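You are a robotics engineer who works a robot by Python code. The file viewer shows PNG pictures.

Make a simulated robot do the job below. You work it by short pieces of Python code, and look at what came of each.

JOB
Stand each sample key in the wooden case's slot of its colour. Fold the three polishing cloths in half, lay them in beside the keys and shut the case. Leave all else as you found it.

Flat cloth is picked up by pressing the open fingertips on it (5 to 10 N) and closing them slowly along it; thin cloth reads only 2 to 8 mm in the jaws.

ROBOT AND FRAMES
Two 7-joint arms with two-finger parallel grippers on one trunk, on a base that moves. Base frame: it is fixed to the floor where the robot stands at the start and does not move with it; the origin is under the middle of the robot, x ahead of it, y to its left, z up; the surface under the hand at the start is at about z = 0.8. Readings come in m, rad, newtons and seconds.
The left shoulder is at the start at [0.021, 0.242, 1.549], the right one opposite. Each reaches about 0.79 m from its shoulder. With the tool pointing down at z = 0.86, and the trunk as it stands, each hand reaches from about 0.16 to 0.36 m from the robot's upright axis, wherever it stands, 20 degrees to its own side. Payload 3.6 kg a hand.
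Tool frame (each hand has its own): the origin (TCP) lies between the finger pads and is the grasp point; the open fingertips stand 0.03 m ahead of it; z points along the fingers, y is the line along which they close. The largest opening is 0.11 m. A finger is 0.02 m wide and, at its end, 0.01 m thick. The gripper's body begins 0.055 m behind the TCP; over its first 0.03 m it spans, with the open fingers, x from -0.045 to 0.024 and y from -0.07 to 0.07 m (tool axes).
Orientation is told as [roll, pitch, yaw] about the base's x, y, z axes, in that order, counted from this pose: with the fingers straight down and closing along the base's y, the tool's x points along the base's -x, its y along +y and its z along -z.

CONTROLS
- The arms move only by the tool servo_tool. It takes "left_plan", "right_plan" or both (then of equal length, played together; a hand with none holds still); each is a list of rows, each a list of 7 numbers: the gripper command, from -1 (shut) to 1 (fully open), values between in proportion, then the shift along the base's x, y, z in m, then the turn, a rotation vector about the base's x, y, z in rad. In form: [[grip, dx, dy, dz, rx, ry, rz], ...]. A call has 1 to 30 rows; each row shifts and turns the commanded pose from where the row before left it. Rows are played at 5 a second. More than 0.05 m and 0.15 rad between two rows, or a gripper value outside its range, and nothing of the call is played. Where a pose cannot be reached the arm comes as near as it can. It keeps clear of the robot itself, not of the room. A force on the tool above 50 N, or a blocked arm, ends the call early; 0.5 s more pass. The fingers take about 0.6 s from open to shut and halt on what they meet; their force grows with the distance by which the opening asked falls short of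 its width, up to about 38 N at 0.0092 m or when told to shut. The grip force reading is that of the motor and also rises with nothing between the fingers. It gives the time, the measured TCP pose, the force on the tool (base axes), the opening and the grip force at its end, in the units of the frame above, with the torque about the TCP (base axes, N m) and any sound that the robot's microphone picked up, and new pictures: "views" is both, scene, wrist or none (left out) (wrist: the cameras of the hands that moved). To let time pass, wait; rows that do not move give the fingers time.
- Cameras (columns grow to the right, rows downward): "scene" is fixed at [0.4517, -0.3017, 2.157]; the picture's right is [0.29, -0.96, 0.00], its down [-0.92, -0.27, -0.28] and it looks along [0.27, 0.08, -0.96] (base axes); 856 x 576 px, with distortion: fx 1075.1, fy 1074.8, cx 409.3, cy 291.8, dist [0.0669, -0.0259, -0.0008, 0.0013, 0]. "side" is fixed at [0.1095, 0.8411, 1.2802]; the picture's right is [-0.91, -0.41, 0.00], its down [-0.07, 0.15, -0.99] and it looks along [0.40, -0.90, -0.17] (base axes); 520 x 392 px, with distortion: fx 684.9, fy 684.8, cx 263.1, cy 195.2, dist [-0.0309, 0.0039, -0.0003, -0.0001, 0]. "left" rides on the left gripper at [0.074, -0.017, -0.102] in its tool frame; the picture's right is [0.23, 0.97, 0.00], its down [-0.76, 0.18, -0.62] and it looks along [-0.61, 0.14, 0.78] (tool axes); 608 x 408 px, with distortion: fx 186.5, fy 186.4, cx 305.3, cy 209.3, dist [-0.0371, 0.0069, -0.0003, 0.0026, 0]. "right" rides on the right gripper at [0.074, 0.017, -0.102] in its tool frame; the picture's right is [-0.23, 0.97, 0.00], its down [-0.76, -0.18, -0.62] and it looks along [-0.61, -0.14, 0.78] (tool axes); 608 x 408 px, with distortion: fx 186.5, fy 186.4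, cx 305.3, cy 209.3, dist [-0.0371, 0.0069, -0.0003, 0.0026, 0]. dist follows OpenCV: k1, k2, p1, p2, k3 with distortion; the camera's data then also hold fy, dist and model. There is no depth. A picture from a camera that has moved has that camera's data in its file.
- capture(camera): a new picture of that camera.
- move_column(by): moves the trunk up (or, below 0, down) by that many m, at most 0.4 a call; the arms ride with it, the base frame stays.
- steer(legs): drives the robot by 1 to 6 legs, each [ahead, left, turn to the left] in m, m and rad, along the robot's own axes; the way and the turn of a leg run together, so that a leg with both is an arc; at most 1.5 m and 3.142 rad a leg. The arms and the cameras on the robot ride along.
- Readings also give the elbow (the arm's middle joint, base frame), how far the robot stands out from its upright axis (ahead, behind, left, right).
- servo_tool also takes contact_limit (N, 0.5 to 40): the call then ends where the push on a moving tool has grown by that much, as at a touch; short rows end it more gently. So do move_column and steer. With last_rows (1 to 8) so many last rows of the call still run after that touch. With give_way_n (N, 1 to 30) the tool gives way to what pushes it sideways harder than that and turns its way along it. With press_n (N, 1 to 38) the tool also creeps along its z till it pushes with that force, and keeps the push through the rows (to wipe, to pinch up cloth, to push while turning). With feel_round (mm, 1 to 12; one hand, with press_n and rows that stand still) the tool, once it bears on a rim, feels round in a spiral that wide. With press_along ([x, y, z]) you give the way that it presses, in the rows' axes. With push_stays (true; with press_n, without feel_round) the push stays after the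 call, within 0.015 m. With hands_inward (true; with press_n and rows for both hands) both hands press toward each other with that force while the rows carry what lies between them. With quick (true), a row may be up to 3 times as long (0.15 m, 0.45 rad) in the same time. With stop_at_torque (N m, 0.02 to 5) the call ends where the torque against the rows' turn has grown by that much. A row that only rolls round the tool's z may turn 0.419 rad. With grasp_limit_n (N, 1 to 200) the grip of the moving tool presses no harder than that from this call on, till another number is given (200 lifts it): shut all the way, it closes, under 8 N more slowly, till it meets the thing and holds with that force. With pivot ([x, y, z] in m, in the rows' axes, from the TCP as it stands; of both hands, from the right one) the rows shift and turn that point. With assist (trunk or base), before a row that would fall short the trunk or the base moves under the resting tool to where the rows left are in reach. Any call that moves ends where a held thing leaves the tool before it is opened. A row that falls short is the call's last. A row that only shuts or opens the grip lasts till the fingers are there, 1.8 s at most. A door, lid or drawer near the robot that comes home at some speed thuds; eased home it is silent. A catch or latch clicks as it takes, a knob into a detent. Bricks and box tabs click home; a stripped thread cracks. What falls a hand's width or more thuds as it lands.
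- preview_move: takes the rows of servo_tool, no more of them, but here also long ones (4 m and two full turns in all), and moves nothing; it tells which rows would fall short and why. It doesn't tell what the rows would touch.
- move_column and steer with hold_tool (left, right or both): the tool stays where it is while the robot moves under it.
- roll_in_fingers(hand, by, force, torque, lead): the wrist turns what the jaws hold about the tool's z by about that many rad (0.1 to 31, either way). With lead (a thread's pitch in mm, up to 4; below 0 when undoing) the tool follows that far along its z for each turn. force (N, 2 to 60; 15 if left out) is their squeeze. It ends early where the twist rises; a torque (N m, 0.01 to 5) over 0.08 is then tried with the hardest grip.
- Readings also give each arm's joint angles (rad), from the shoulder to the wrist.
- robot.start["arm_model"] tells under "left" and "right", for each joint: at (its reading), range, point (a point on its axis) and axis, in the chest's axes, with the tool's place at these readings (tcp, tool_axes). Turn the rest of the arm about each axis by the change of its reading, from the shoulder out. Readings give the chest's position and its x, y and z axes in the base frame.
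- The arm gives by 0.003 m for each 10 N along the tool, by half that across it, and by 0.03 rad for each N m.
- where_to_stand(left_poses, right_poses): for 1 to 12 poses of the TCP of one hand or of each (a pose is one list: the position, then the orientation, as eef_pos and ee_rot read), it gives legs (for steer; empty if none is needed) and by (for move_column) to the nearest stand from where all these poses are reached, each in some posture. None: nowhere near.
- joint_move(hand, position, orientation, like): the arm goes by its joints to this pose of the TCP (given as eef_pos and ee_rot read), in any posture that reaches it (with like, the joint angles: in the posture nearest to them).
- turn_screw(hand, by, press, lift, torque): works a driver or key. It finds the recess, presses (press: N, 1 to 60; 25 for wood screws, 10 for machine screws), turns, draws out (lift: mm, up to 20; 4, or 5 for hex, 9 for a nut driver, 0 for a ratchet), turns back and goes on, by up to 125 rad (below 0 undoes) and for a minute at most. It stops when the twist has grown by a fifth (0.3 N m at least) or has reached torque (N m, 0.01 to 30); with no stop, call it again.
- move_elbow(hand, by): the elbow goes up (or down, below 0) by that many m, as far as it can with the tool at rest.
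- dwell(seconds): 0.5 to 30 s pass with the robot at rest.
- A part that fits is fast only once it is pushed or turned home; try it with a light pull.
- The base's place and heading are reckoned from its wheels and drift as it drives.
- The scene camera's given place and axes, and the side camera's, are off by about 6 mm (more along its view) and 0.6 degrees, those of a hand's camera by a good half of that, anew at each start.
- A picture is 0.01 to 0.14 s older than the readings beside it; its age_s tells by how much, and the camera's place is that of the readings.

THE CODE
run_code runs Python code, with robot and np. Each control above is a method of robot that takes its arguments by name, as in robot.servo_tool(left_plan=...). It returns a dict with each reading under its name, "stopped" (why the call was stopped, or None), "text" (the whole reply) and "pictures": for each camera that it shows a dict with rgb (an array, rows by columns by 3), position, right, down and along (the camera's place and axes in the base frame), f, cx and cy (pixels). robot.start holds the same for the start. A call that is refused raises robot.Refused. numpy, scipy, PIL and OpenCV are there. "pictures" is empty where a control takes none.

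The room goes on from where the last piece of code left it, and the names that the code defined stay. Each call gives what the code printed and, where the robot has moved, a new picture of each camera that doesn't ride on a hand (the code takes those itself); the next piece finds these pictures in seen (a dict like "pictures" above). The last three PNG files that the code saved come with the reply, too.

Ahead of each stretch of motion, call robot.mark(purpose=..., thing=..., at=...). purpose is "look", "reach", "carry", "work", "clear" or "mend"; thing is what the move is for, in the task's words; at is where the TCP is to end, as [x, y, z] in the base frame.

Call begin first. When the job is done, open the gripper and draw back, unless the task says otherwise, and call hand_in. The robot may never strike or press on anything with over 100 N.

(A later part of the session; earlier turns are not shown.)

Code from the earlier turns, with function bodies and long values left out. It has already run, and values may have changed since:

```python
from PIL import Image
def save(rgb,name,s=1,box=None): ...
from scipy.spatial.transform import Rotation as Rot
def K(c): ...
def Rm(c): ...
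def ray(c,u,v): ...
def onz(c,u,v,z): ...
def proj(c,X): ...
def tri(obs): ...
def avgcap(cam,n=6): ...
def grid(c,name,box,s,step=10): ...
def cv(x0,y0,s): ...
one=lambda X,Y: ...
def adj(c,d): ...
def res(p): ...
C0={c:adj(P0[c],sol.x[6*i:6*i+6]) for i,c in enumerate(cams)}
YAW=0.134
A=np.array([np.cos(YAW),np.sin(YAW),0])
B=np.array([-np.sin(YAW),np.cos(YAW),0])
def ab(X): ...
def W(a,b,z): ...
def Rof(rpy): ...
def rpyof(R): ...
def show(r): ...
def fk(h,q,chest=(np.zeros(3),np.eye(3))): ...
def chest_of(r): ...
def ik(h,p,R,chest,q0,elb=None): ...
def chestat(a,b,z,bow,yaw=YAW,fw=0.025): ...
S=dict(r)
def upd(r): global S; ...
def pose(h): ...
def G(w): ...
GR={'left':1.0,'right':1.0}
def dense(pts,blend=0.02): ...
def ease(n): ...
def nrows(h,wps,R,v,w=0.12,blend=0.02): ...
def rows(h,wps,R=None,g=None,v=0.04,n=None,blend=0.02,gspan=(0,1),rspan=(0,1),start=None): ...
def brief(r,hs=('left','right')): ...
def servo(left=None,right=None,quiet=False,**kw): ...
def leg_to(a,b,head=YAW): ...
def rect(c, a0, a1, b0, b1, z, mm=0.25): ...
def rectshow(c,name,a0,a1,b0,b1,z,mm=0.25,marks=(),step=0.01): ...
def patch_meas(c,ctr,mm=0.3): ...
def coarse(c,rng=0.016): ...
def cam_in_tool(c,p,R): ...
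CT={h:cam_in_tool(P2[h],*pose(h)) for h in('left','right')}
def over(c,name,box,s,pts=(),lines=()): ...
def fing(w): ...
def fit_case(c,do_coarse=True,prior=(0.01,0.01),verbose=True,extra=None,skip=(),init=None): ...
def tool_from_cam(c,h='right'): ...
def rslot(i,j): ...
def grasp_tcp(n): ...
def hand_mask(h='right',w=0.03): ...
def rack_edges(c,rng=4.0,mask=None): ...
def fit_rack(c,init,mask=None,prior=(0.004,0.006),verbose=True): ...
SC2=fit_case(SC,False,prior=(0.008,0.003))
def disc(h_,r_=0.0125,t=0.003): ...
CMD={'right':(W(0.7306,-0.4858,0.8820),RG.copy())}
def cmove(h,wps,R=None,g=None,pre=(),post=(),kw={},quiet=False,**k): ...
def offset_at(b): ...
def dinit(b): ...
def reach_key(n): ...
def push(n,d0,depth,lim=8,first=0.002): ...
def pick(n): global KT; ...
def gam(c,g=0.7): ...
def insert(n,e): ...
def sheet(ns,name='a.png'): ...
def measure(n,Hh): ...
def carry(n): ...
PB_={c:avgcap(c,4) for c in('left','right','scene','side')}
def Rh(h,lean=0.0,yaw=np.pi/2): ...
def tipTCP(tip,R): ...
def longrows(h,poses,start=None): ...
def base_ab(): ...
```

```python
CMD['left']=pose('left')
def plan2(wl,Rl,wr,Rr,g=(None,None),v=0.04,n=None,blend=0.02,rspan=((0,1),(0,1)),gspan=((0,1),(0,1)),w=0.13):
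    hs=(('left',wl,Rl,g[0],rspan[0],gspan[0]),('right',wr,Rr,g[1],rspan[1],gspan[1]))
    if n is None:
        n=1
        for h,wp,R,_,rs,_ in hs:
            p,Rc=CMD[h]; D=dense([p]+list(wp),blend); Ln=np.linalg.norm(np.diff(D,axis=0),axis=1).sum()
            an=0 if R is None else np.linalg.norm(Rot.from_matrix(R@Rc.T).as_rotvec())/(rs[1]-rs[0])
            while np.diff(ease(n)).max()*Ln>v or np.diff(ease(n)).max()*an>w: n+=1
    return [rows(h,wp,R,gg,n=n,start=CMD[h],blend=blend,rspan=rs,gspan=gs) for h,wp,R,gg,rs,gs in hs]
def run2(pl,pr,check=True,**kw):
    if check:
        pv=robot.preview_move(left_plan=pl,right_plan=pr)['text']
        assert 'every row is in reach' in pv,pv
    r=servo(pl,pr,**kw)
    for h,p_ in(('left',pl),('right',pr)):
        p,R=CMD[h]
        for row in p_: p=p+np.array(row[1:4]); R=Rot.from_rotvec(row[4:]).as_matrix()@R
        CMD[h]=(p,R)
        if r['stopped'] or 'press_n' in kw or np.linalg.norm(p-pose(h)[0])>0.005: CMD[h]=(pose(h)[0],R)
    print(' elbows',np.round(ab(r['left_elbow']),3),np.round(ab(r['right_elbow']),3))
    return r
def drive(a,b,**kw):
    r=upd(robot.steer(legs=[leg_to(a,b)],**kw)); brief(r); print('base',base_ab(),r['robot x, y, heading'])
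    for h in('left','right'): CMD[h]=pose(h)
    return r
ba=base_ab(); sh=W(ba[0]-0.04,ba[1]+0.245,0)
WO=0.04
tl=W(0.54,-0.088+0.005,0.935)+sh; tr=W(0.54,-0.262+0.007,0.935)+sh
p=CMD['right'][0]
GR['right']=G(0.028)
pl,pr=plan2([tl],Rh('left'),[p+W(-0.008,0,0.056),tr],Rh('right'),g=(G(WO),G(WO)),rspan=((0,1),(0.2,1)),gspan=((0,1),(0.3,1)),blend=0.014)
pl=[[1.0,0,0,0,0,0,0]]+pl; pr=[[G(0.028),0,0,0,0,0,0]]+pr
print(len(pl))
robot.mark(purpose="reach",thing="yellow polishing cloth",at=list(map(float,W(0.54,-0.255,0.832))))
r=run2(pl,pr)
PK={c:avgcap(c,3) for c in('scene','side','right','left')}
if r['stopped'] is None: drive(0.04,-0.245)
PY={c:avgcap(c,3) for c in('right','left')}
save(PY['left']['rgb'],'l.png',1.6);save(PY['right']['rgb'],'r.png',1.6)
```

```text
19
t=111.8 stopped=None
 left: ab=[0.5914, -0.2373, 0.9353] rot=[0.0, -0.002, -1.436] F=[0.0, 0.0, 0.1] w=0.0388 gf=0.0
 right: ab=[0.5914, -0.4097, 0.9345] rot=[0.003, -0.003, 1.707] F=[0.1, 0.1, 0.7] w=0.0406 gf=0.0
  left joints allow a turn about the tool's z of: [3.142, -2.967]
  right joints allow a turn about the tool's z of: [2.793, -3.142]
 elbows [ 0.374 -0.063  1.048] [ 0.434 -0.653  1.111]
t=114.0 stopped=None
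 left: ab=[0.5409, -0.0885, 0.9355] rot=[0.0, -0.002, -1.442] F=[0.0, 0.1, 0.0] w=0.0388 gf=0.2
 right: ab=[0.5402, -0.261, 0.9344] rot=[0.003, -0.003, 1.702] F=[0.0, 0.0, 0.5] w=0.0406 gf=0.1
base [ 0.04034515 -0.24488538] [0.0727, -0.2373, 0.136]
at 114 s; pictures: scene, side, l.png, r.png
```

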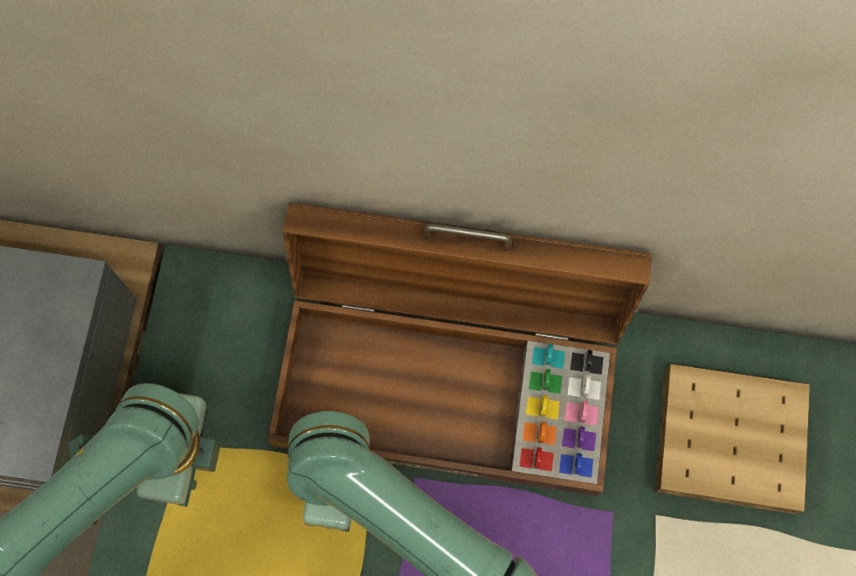

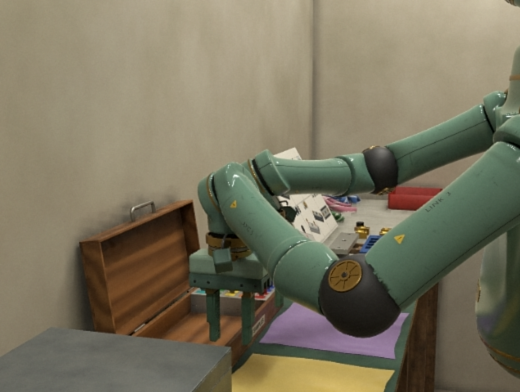

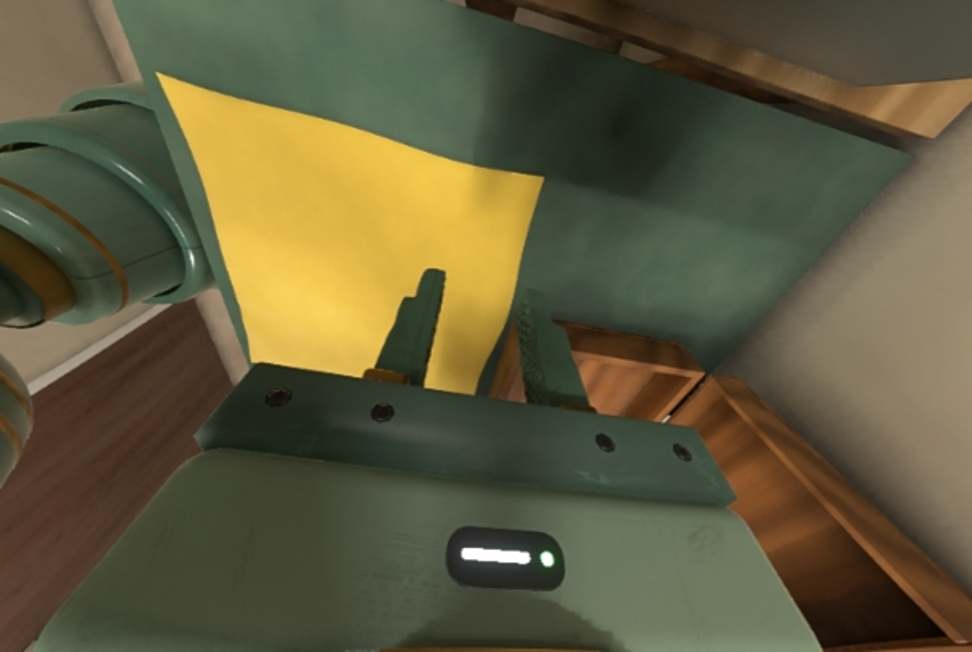

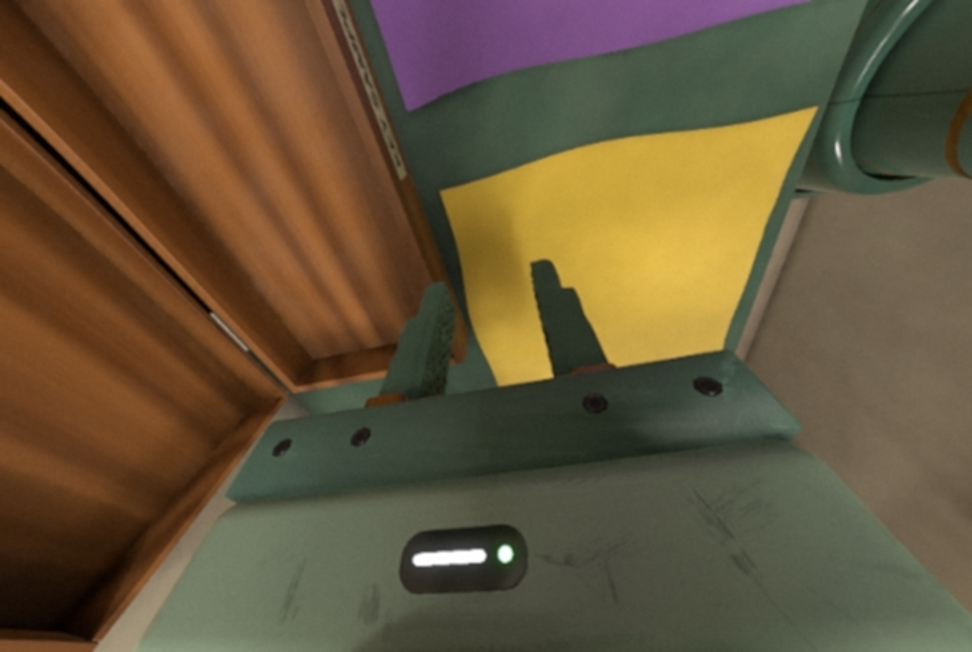

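```python
def handcam(h,c):
    p,R=pose(h); d=dict(c); d['position']=p+R@CT[h]['position']; d['right'],d['down'],d['along']=Rm(CT[h])@R.T; return d
def cloth_mask(im,col):
    im=im.astype(float); r_,g_,b_=im[...,0],im[...,1],im[...,2]
    if col=='yellow': return (b_<0.55*g_)&(g_>0.68*r_)&(r_>g_)&(r_>60)
    if col=='purple': return (b_>1.2*g_)&(r_>1.08*g_)&(b_>30)
    if col=='white': return (r_>g_)&(b_>0.66*r_)&(g_>0.86*r_)&(r_>125)
def topview(h,c,bc,z=0.803,name=None,marks=()):
    return rectshow(handcam(h,c),name,0.28,0.62,bc-0.17,bc+0.17,z,0.5,marks=marks,step=0.02)
def two(Pp,bc,name='a.png',z=0.803):
    ims=[np.array(topview(h,Pp[h],bc,z,marks=[ab(pose(h)[0])[:2]])) for h in('left','right')]
    Image.fromarray(np.hstack(ims)).save(name)
two(PY,-0.175)
ct=dict(CT['left']);ct['rgb']=gam(PY['left'])['rgb']
over(ct,'b.png',(220,150,380,265),8,lines=fing(0.0388))
grid(gam(PK['scene']),'c.png',(500,330,630,500),6)
```

```text
at 114 s; pictures: a.png, b.png, c.png
```

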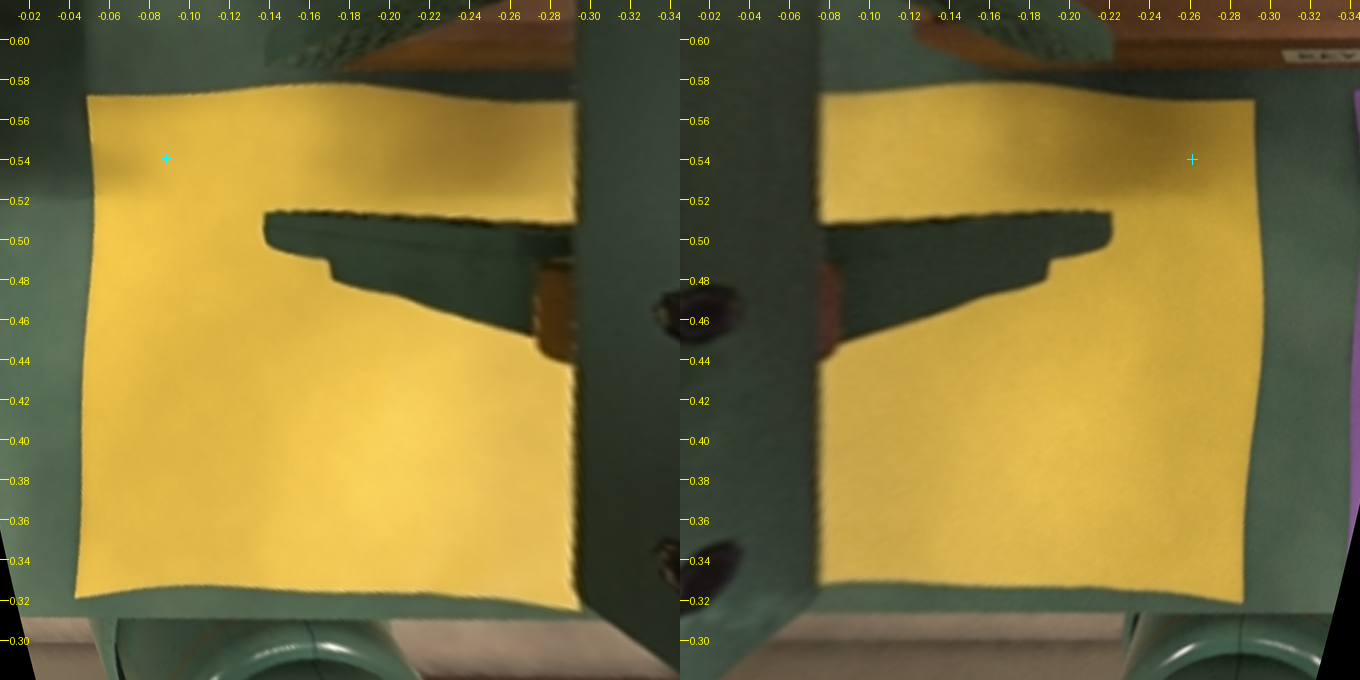

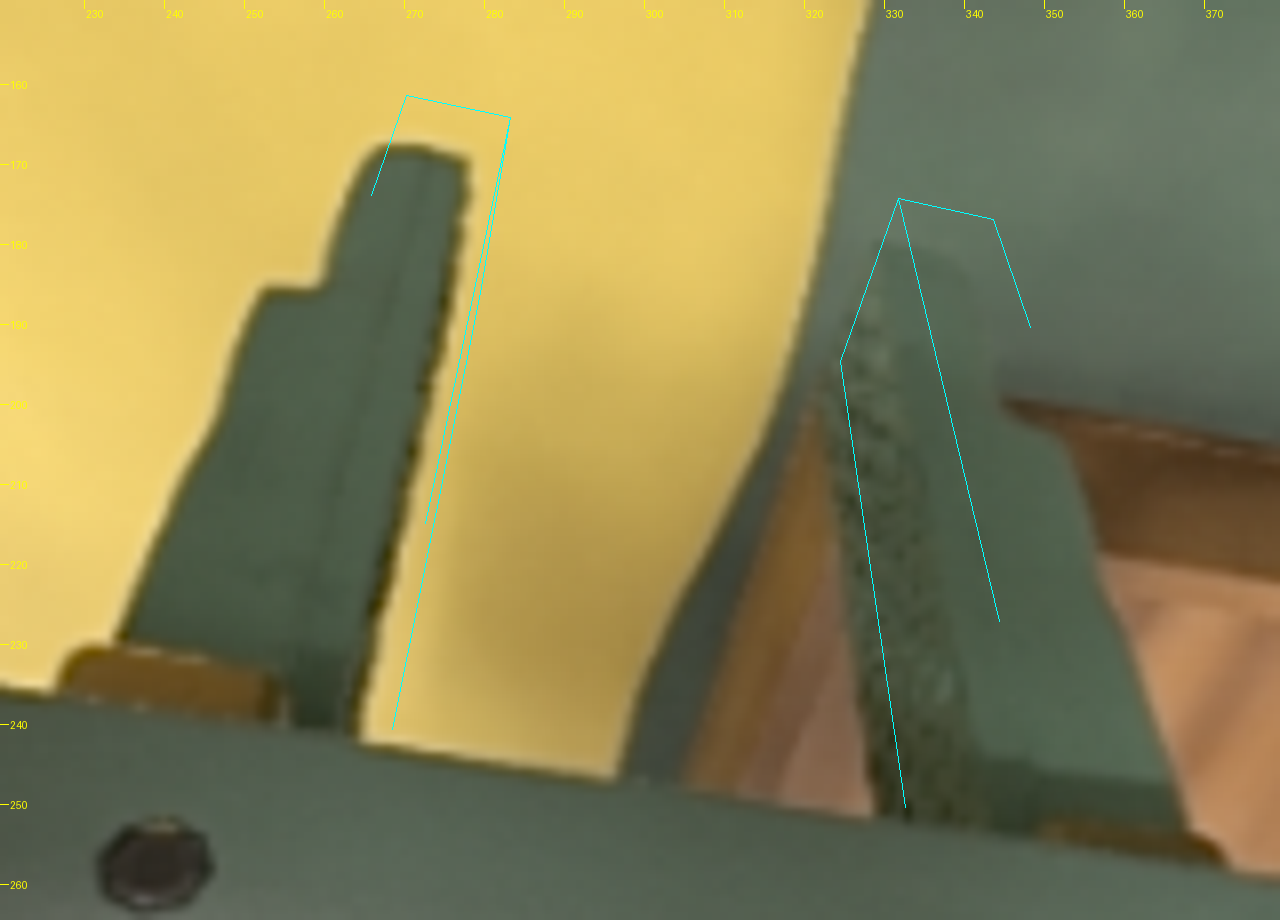

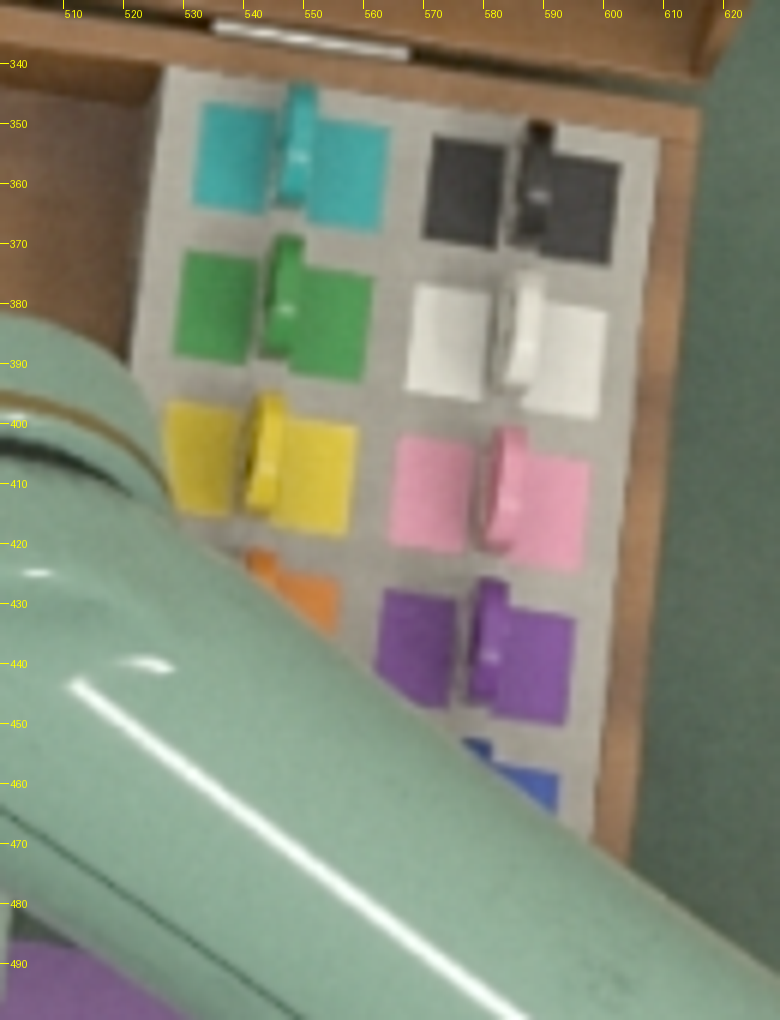

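```python
CT['left']['position']=np.array([0.0737,-0.0172,-0.1027])+Rm(CT['left'])[0]*0.0027-Rm(CT['left'])[1]*0.0036
tl=W(0.541,-0.087,0.838); tr=W(0.538,-0.253,0.838)
pl,pr=plan2([tl],Rh('left'),[tr],Rh('right'),v=0.025)
r=run2(pl,pr)
still=lambda h,n:[[GR[h],0,0,0,0,0,0] for _ in range(n)]
r=run2(still('left',4),still('right',4),check=False,press_n=7)
PY={c:avgcap(c,2) for c in('right','left')}
def pair(Pp,name='a.png',box=(130,20,480,280),s=2):
    Image.fromarray(np.hstack([np.array(Image.fromarray(np.clip(gam(Pp[h],0.8)['rgb'],0,255).astype(np.uint8)).crop(box).resize((int((box[2]-box[0])*s),int((box[3]-box[1])*s)),Image.BICUBIC)) for h in('left','right')])).save(name)
pair(PY)
```

```text
t=116.2 stopped=None
 left: ab=[0.5402, -0.0872, 0.8383] rot=[0.0, -0.002, -1.44] F=[0.0, -0.1, 0.3] w=0.0388 gf=0.0
 right: ab=[0.5374, -0.2531, 0.8379] rot=[0.0, -0.001, 1.703] F=[0.1, 0.0, 0.5] w=0.0406 gf=0.1
  left joints allow a turn about the tool's z of: [2.793, -3.665]
  right joints allow a turn about the tool's z of: [2.967, -2.967]
 elbows [0.296 0.068 1.013] [ 0.357 -0.477  1.07 ]
t=117.7 stopped=None
 left: ab=[0.5406, -0.0868, 0.8319] rot=[0.002, -0.002, -1.442] F=[-2.6, 0.3, 7.9] w=0.0388 gf=0.1
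 right: ab=[0.5373, -0.2527, 0.83] rot=[-0.002, -0.001, 1.703] F=[0.3, 0.0, 3.5] w=0.0392 gf=0.0
  left_mean force: [-1.2, -0.02, 3.74]
  right_mean force: [0.16, 0.04, 1.46]
  left joints allow a turn about the tool's z of: [2.793, -3.665]
  right joints allow a turn about the tool's z of: [3.142, -2.793]
 elbows [0.295 0.067 1.012] [ 0.356 -0.474  1.067]
at 118 s; pictures: scene, side, a.png
```

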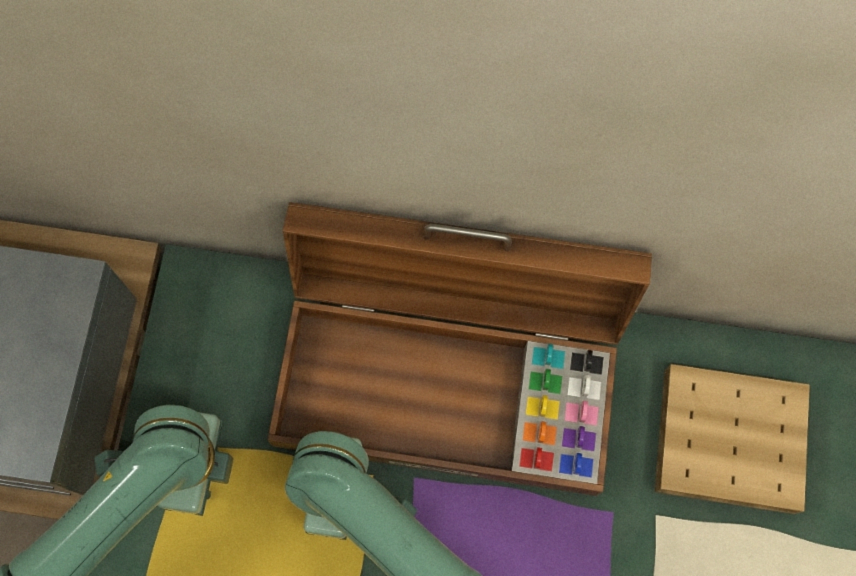

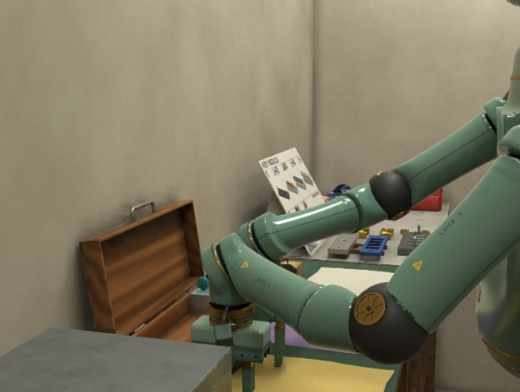

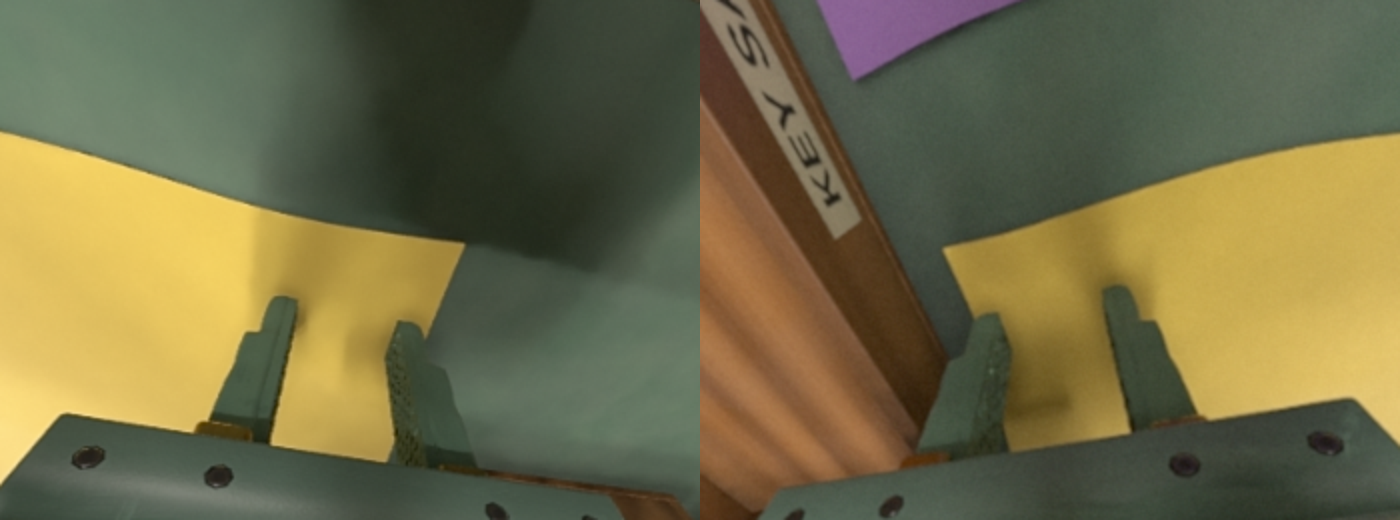

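```python
def pinch_rows(h,w0,dirv,pre=2,step=0.004,wend=0.012,follow=0.5):
    out=still(h,pre); w=w0
    while w-step>=wend-1e-6:
        w-=step; out.append([G(w),*map(float,dirv*step*follow),0,0,0])
    out.append([-1.0,*map(float,dirv*(w-0.004)*follow),0,0,0]); out.append([-1.0,0,0,0,0,0,0])
    return out
robot.mark(purpose="work",thing="yellow polishing cloth",at=list(map(float,W(0.52,-0.253,0.83))))
r=run2(pinch_rows('left',0.04,-A),pinch_rows('right',0.04,-A),check=False,press_n=7)
PY={c:avgcap(c,2) for c in('right','left')}
pair(PY)
```

```text
t=120.2 stopped=None
 left: ab=[0.5245, -0.0874, 0.8316] rot=[0.014, -0.004, -1.433] F=[4.9, 0.2, 6.8] w=0.0021 gf=38.0
 right: ab=[0.5222, -0.2523, 0.8301] rot=[-0.007, -0.002, 1.703] F=[4.6, 2.6, 8.1] w=0.0021 gf=38.3
  left joints allow a turn about the tool's z of: [2.793, -3.665]
  right joints allow a turn about the tool's z of: [2.967, -2.967]
 elbows [0.283 0.077 1.005] [ 0.352 -0.485  1.061]
at 120 s; pictures: scene, side, a.png
```

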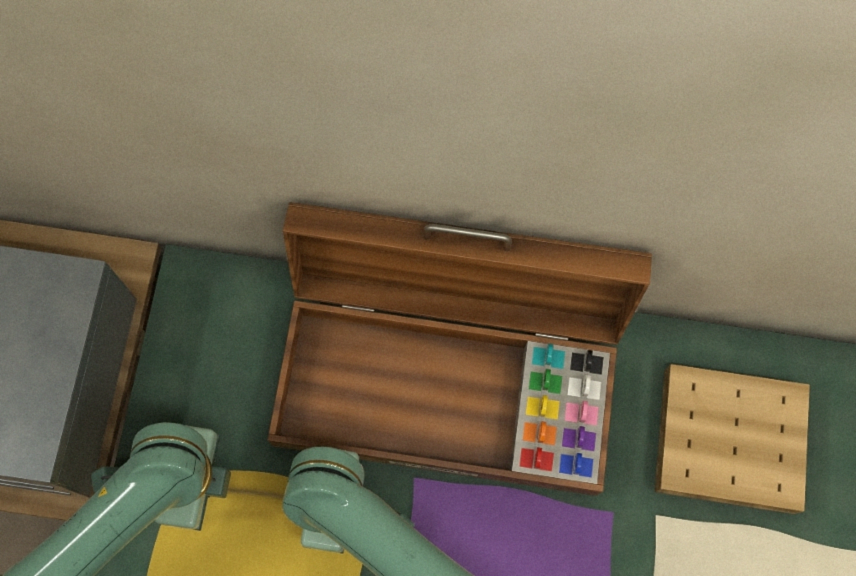

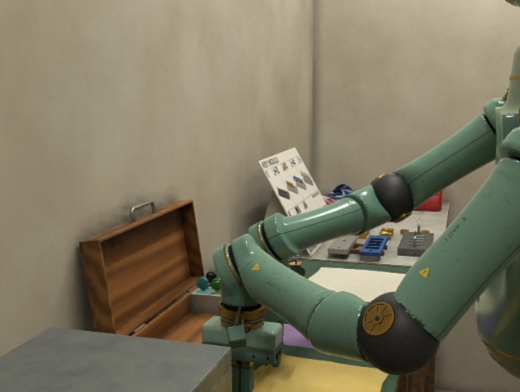

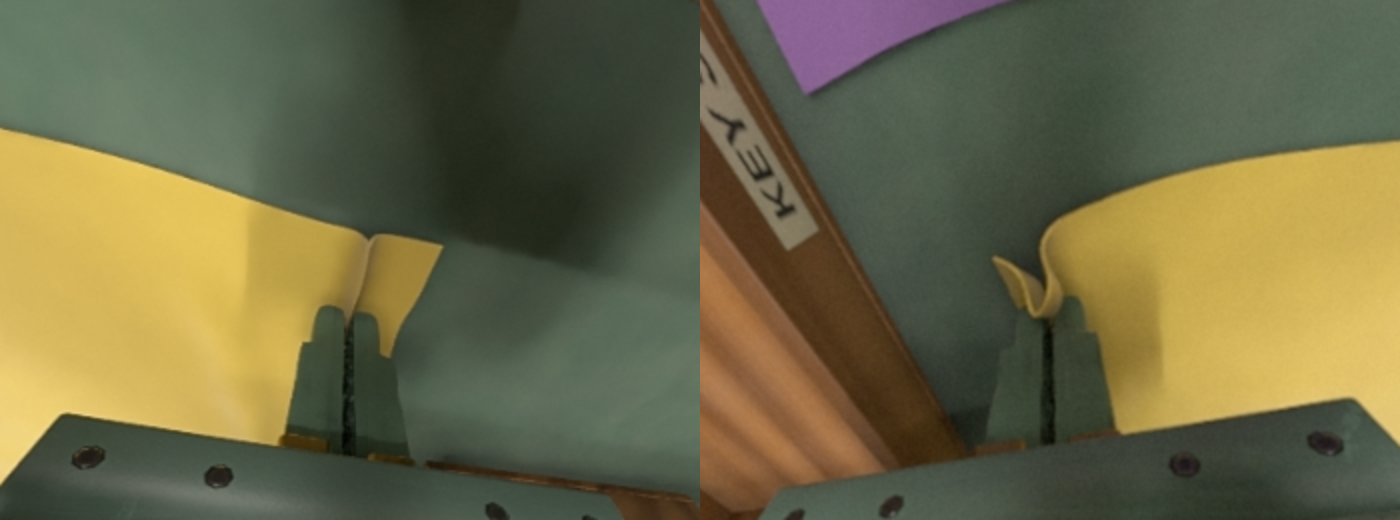

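```python
def pose_rows(h,poses,grips):
    p,R=CMD[h]; out=[]
    for (q,Rq),g in zip(poses,grips):
        out.append([float(g),*map(float,q-p),*map(float,Rot.from_matrix(Rq@R.T).as_rotvec())]); p,R=q,Rq
    return out
def tip_of(h): p,R=CMD[h]; return p+0.03*R[:,2]
def fold_rows(h,aend,lean,hend,apex=0.062,n=14):
    t0=ab(tip_of(h)); e=ease(n)[1:]; th=e*np.pi; mid=(t0[0]+aend)/2; rad=(t0[0]-aend)/2
    ps=[]
    for t,u in zip(th,e):
        R=Rh(h,lean*u)
        ps.append((tipTCP(W(mid+rad*np.cos(t),t0[1],t0[2]+(apex-hend/2)*np.sin(t)+hend*(1-np.cos(t))/2),R),R))
    return pose_rows(h,ps,[-1]*n)
TZ={h:ab(tip_of(h))[2] for h in('left','right')}; print(TZ)
pl=fold_rows('left',0.381,0.5,0.015);pr=fold_rows('right',0.380,0.5,0.015)
robot.mark(purpose="work",thing="yellow polishing cloth",at=list(map(float,W(0.366,-0.253,0.842))))
r=run2(pl,pr)
PY={c:avgcap(c,2) for c in('right','left','side')}
pair(PY); two(PY,-0.175,'b.png'); grid(gam(PY['side']),'c.png',(220,260,460,392),5)
```

```text
{'left': np.float64(0.8016), 'right': np.float64(0.8000999999999999)}
t=123.6 stopped=None
 left: ab=[0.3648, -0.0872, 0.8402] rot=[0.497, 0.0, -1.434] F=[0.3, -0.8, -0.3] w=0.0018 gf=37.9
 right: ab=[0.3628, -0.2526, 0.8385] rot=[-0.501, 0.0, 1.707] F=[0.4, 0.0, 0.7] w=0.0021 gf=37.6
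  left joints allow a turn about the tool's z of: [4.189, -2.443]
  right joints allow a turn about the tool's z of: [3.142, -4.538]
 elbows [0.143 0.17  0.987] [ 0.308 -0.54   1.017]
at 124 s; pictures: scene, side, a.png, b.png, c.png
```

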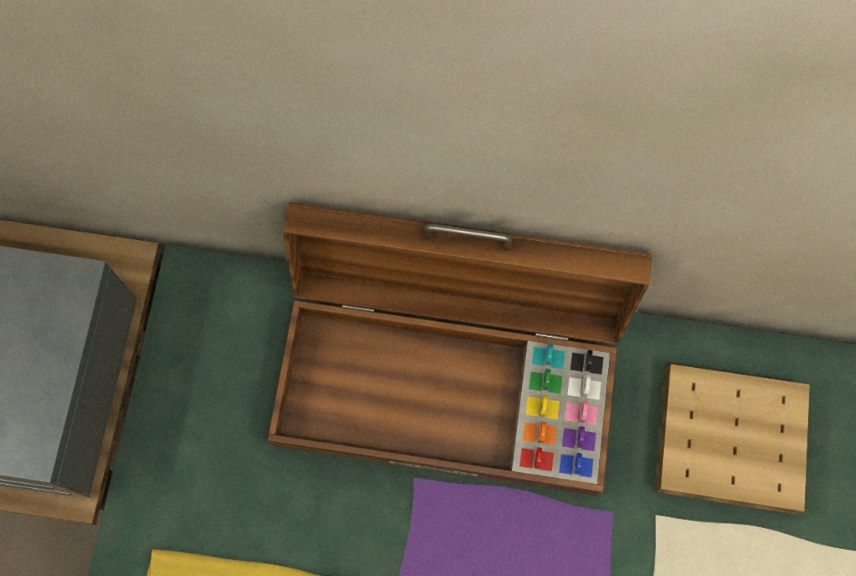

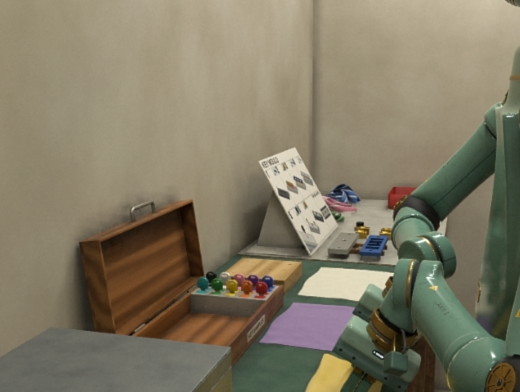

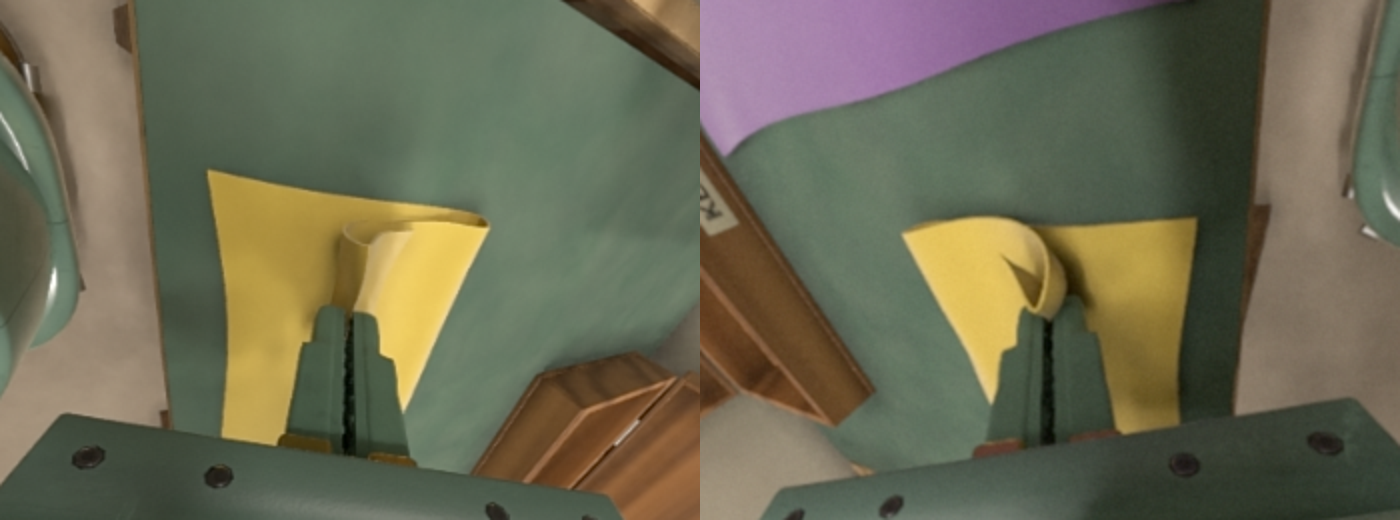

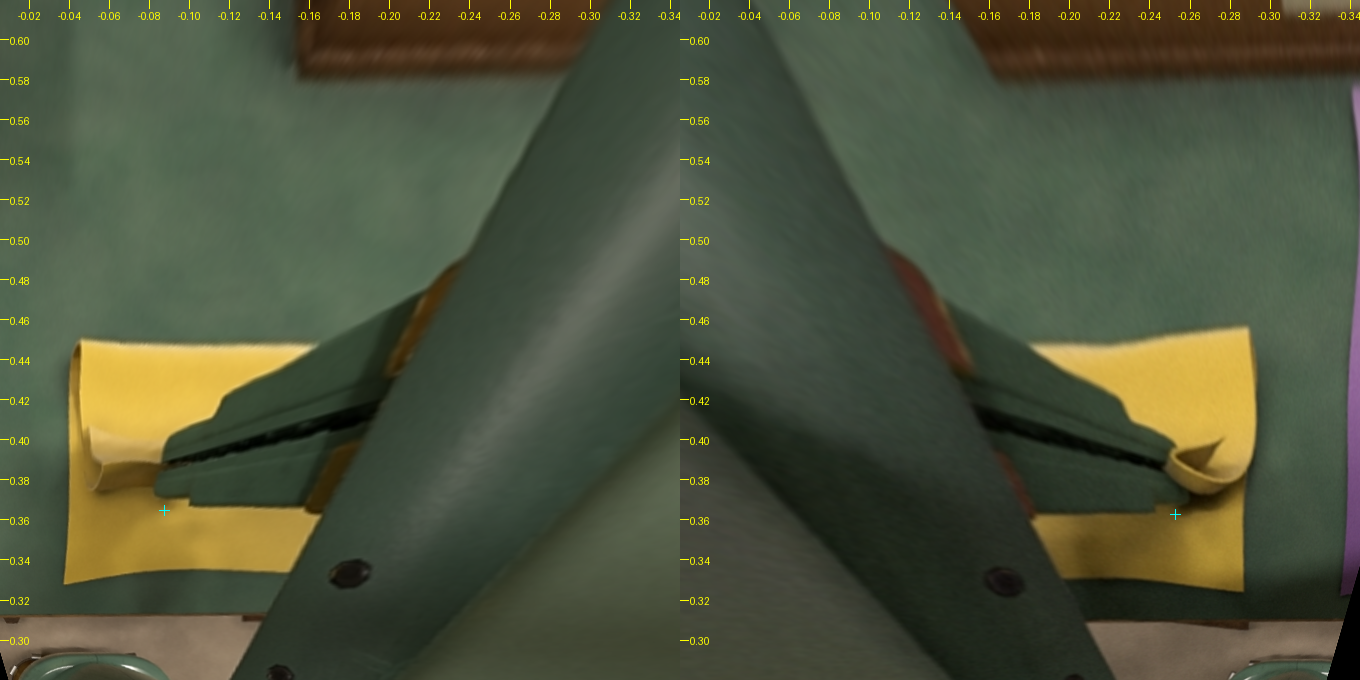

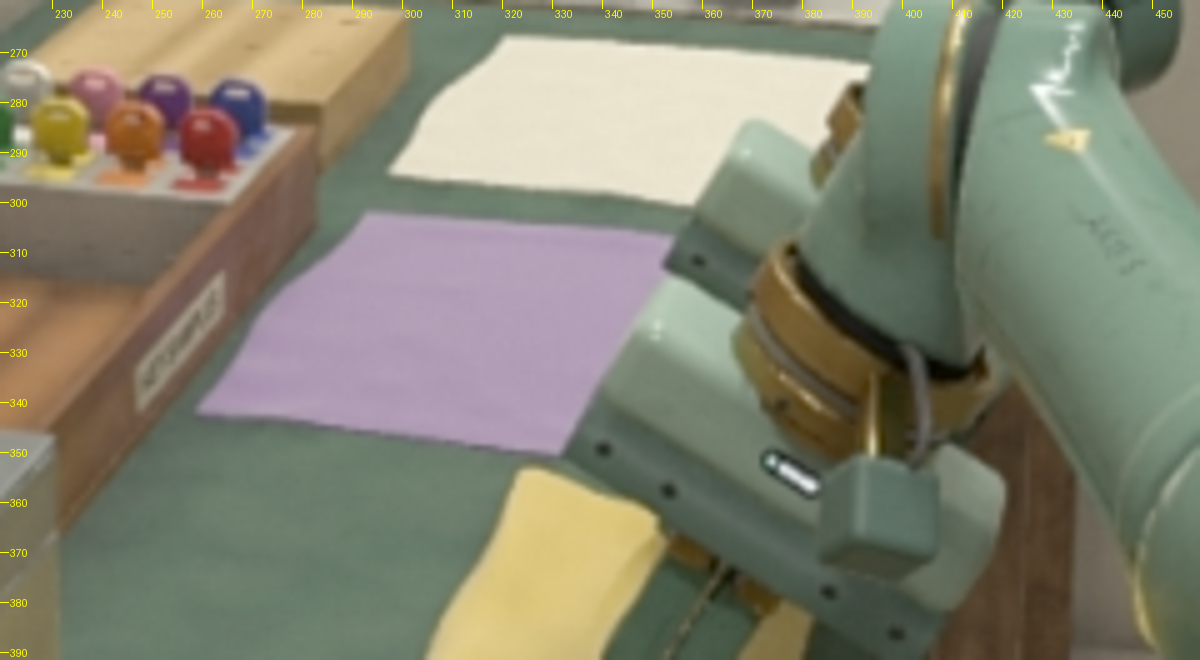

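```python
g=G(0.016)
row=lambda g,d:[float(g),*map(float,d),0,0,0]
pl=[row(g,W(-0.004,0,0.001)),row(g,W(-0.003,0,0.001))]
r=run2(pl,pl,check=False)
PY={c:avgcap(c,2) for c in('right','left')}
pair(PY,box=(190,70,420,250),s=3)
```

```text
t=124.3 stopped=None
 left: ab=[0.3576, -0.0864, 0.8425] rot=[0.496, 0.002, -1.436] F=[0.2, -0.5, 0.1] w=0.0157 gf=0.1
 right: ab=[0.3559, -0.2528, 0.8402] rot=[-0.501, 0.0, 1.705] F=[0.4, -0.5, 0.6] w=0.0161 gf=0.1
  left joints allow a turn about the tool's z of: [4.189, -2.618]
  right joints allow a turn about the tool's z of: [3.142, -4.538]
 elbows [0.139 0.172 0.988] [ 0.305 -0.54   1.014]
at 124 s; pictures: scene, side, a.png
```

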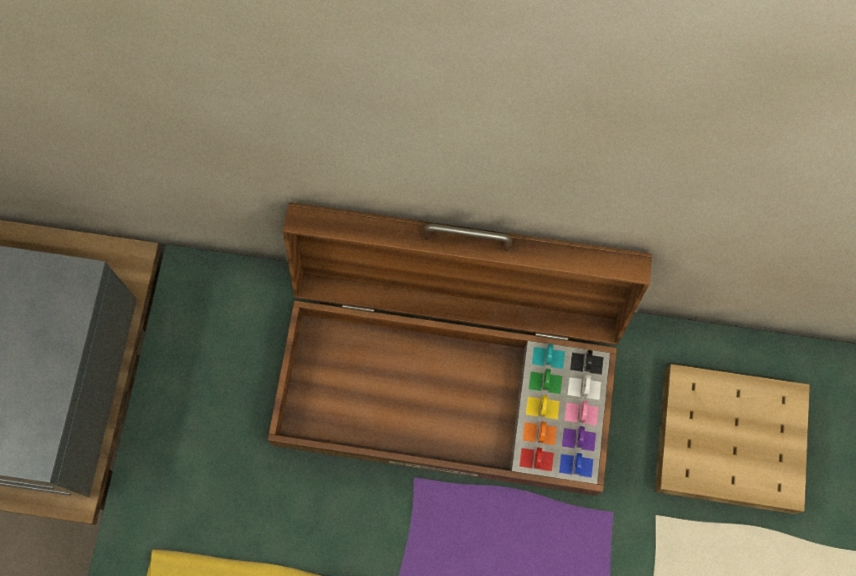

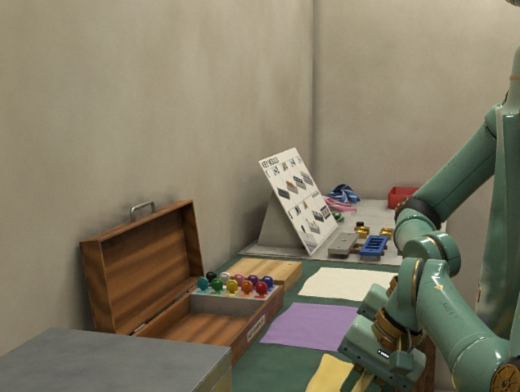

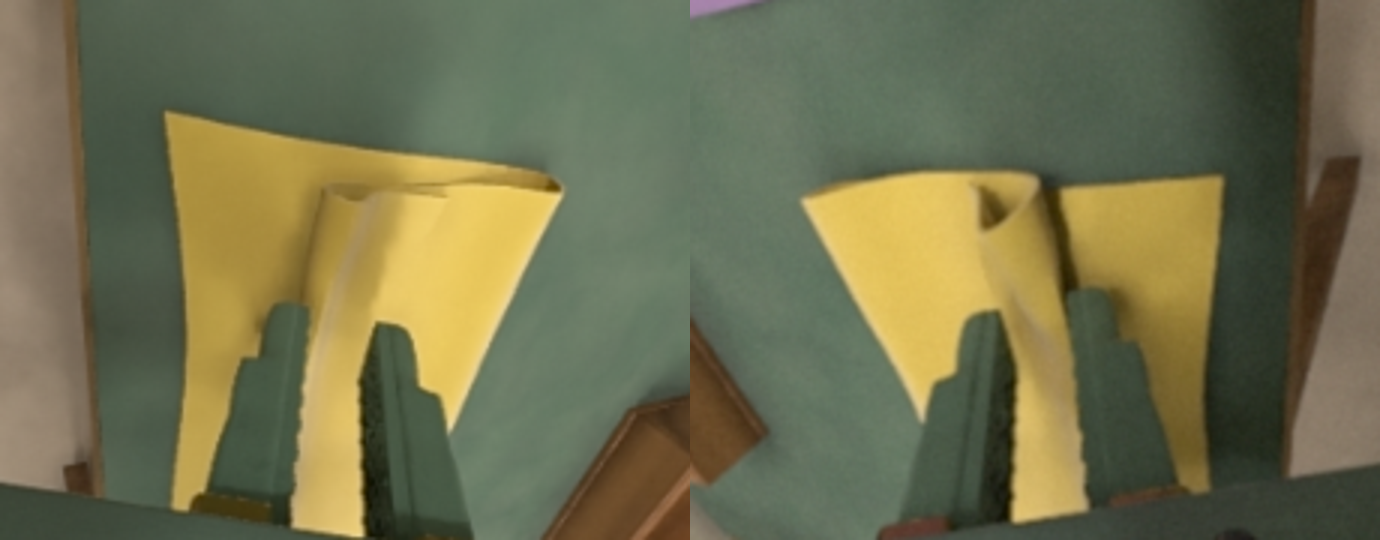

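```python
def sweep_rows(h,a0,a1,hz=0.004,w1=0.04,lean0=0.5,w0=0.016,ns=6):
    t0=ab(tip_of(h)); ps=[];gs=[]
    for u,hh in zip((0.25,0.5,0.75,1.0),(0.017,0.015,0.011,hz+0.001)):
        R=Rh(h,lean0*(1-u)); ps.append((tipTCP(W(t0[0]+(a0-t0[0])*u,t0[1],TZ[h]+hh),R),R)); gs.append(G(w0+(w1-w0)*u))
    for u in ease(ns)[1:]:
        R=Rh(h); ps.append((tipTCP(W(a0+(a1-a0)*u,t0[1],TZ[h]+hz),R),R)); gs.append(G(w1))
    return pose_rows(h,ps,gs)
pl=sweep_rows('left',0.378,0.325);pr=sweep_rows('right',0.378,0.325)
robot.mark(purpose="work",thing="yellow polishing cloth",at=list(map(float,W(0.305,-0.253,0.835))))
r=run2(pl,pr)
PY={c:avgcap(c,2) for c in('right','left')}
pair(PY,box=(190,70,420,250),s=3); two(PY,-0.175,'b.png',z=0.802)
```

```text
t=127.0 stopped=None
 left: ab=[0.3229, -0.0867, 0.8333] rot=[0.002, -0.004, -1.437] F=[0.7, 0.0, 1.5] w=0.0399 gf=0.8
 right: ab=[0.3218, -0.2527, 0.8314] rot=[0.0, 0.0, 1.707] F=[1.1, -0.3, 2.1] w=0.0403 gf=0.4
  left joints allow a turn about the tool's z of: [3.316, -3.142]
  right joints allow a turn about the tool's z of: [2.269, -3.665]
 elbows [0.167 0.155 0.983] [ 0.315 -0.542  1.025]
at 127 s; pictures: scene, side, a.png, b.png
```

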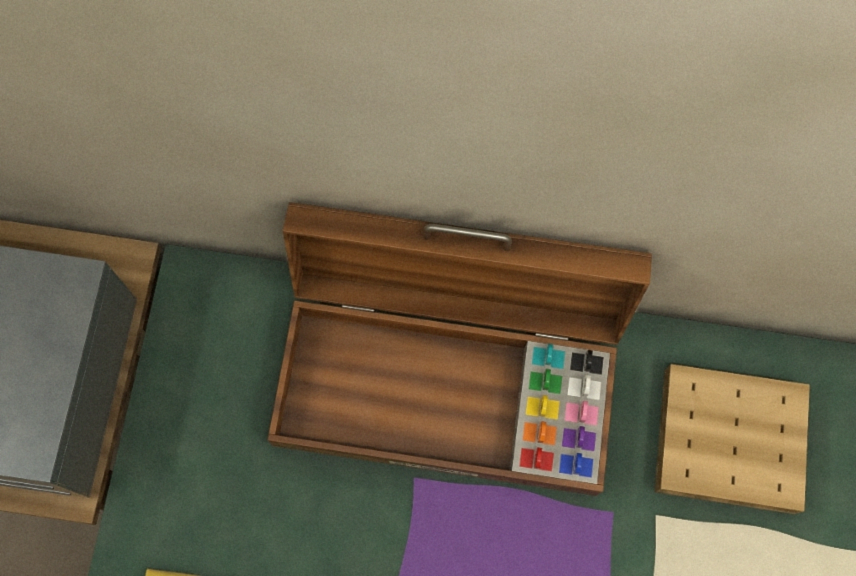

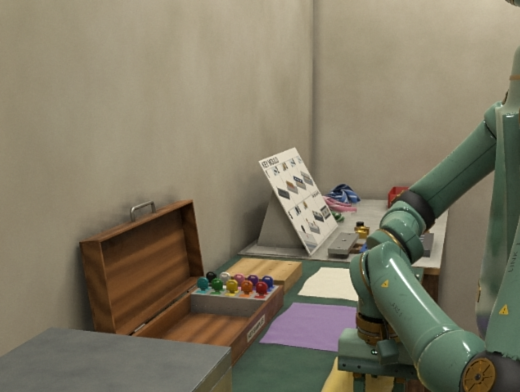

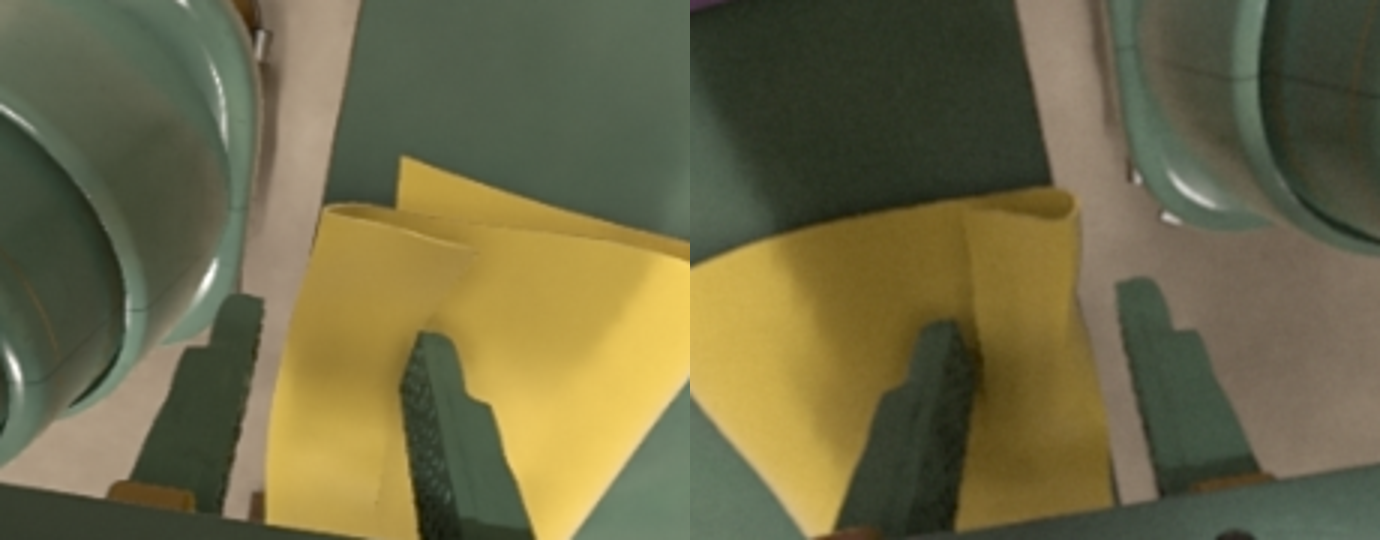

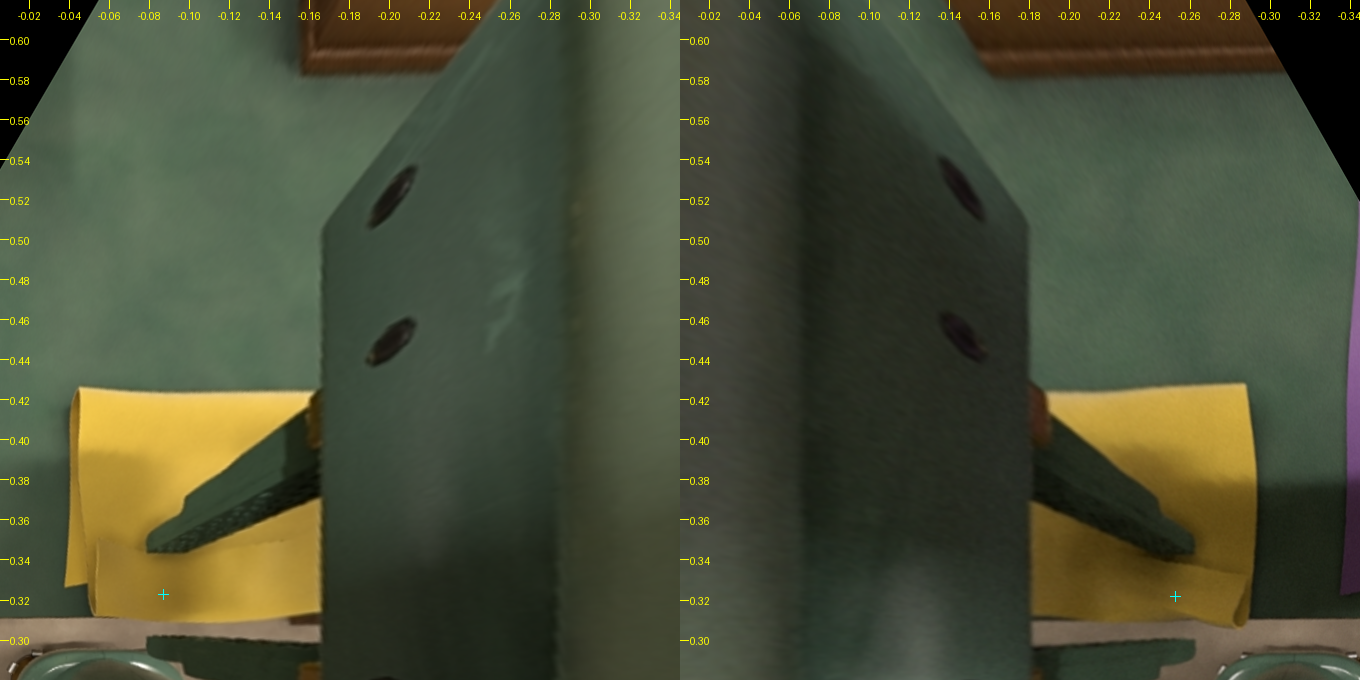

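```python
def spread_rows(h,w0,d,n=9):
    e=ease(n); return [[G(w0+d*e[i+1]),*map(float,A*d/2*(e[i+1]-e[i])),0,0,0] for i in range(n)]
robot.mark(purpose="mend",thing="yellow polishing cloth",at=list(map(float,pose('right')[0]+A*0.024)))
r=run2(spread_rows('left',0.04,0.052),spread_rows('right',0.04,0.047))
PY={c:avgcap(c,2) for c in('right','left')}
pair(PY,box=(170,70,440,250),s=2.6); two(PY,-0.175,'b.png',z=0.802)
```

```text
t=129.3 stopped=None
 left: ab=[0.3488, -0.0868, 0.8327] rot=[0.002, -0.004, -1.44] F=[-0.6, -0.1, 1.1] w=0.0924 gf=0.0
 right: ab=[0.3455, -0.2527, 0.8308] rot=[0.0, 0.0, 1.707] F=[0.1, -0.1, 1.4] w=0.0878 gf=0.1
  left joints allow a turn about the tool's z of: [3.316, -3.142]
  right joints allow a turn about the tool's z of: [2.618, -3.665]
 elbows [0.18  0.146 0.982] [ 0.321 -0.541  1.03 ]
at 129 s; pictures: scene, side, a.png, b.png
```

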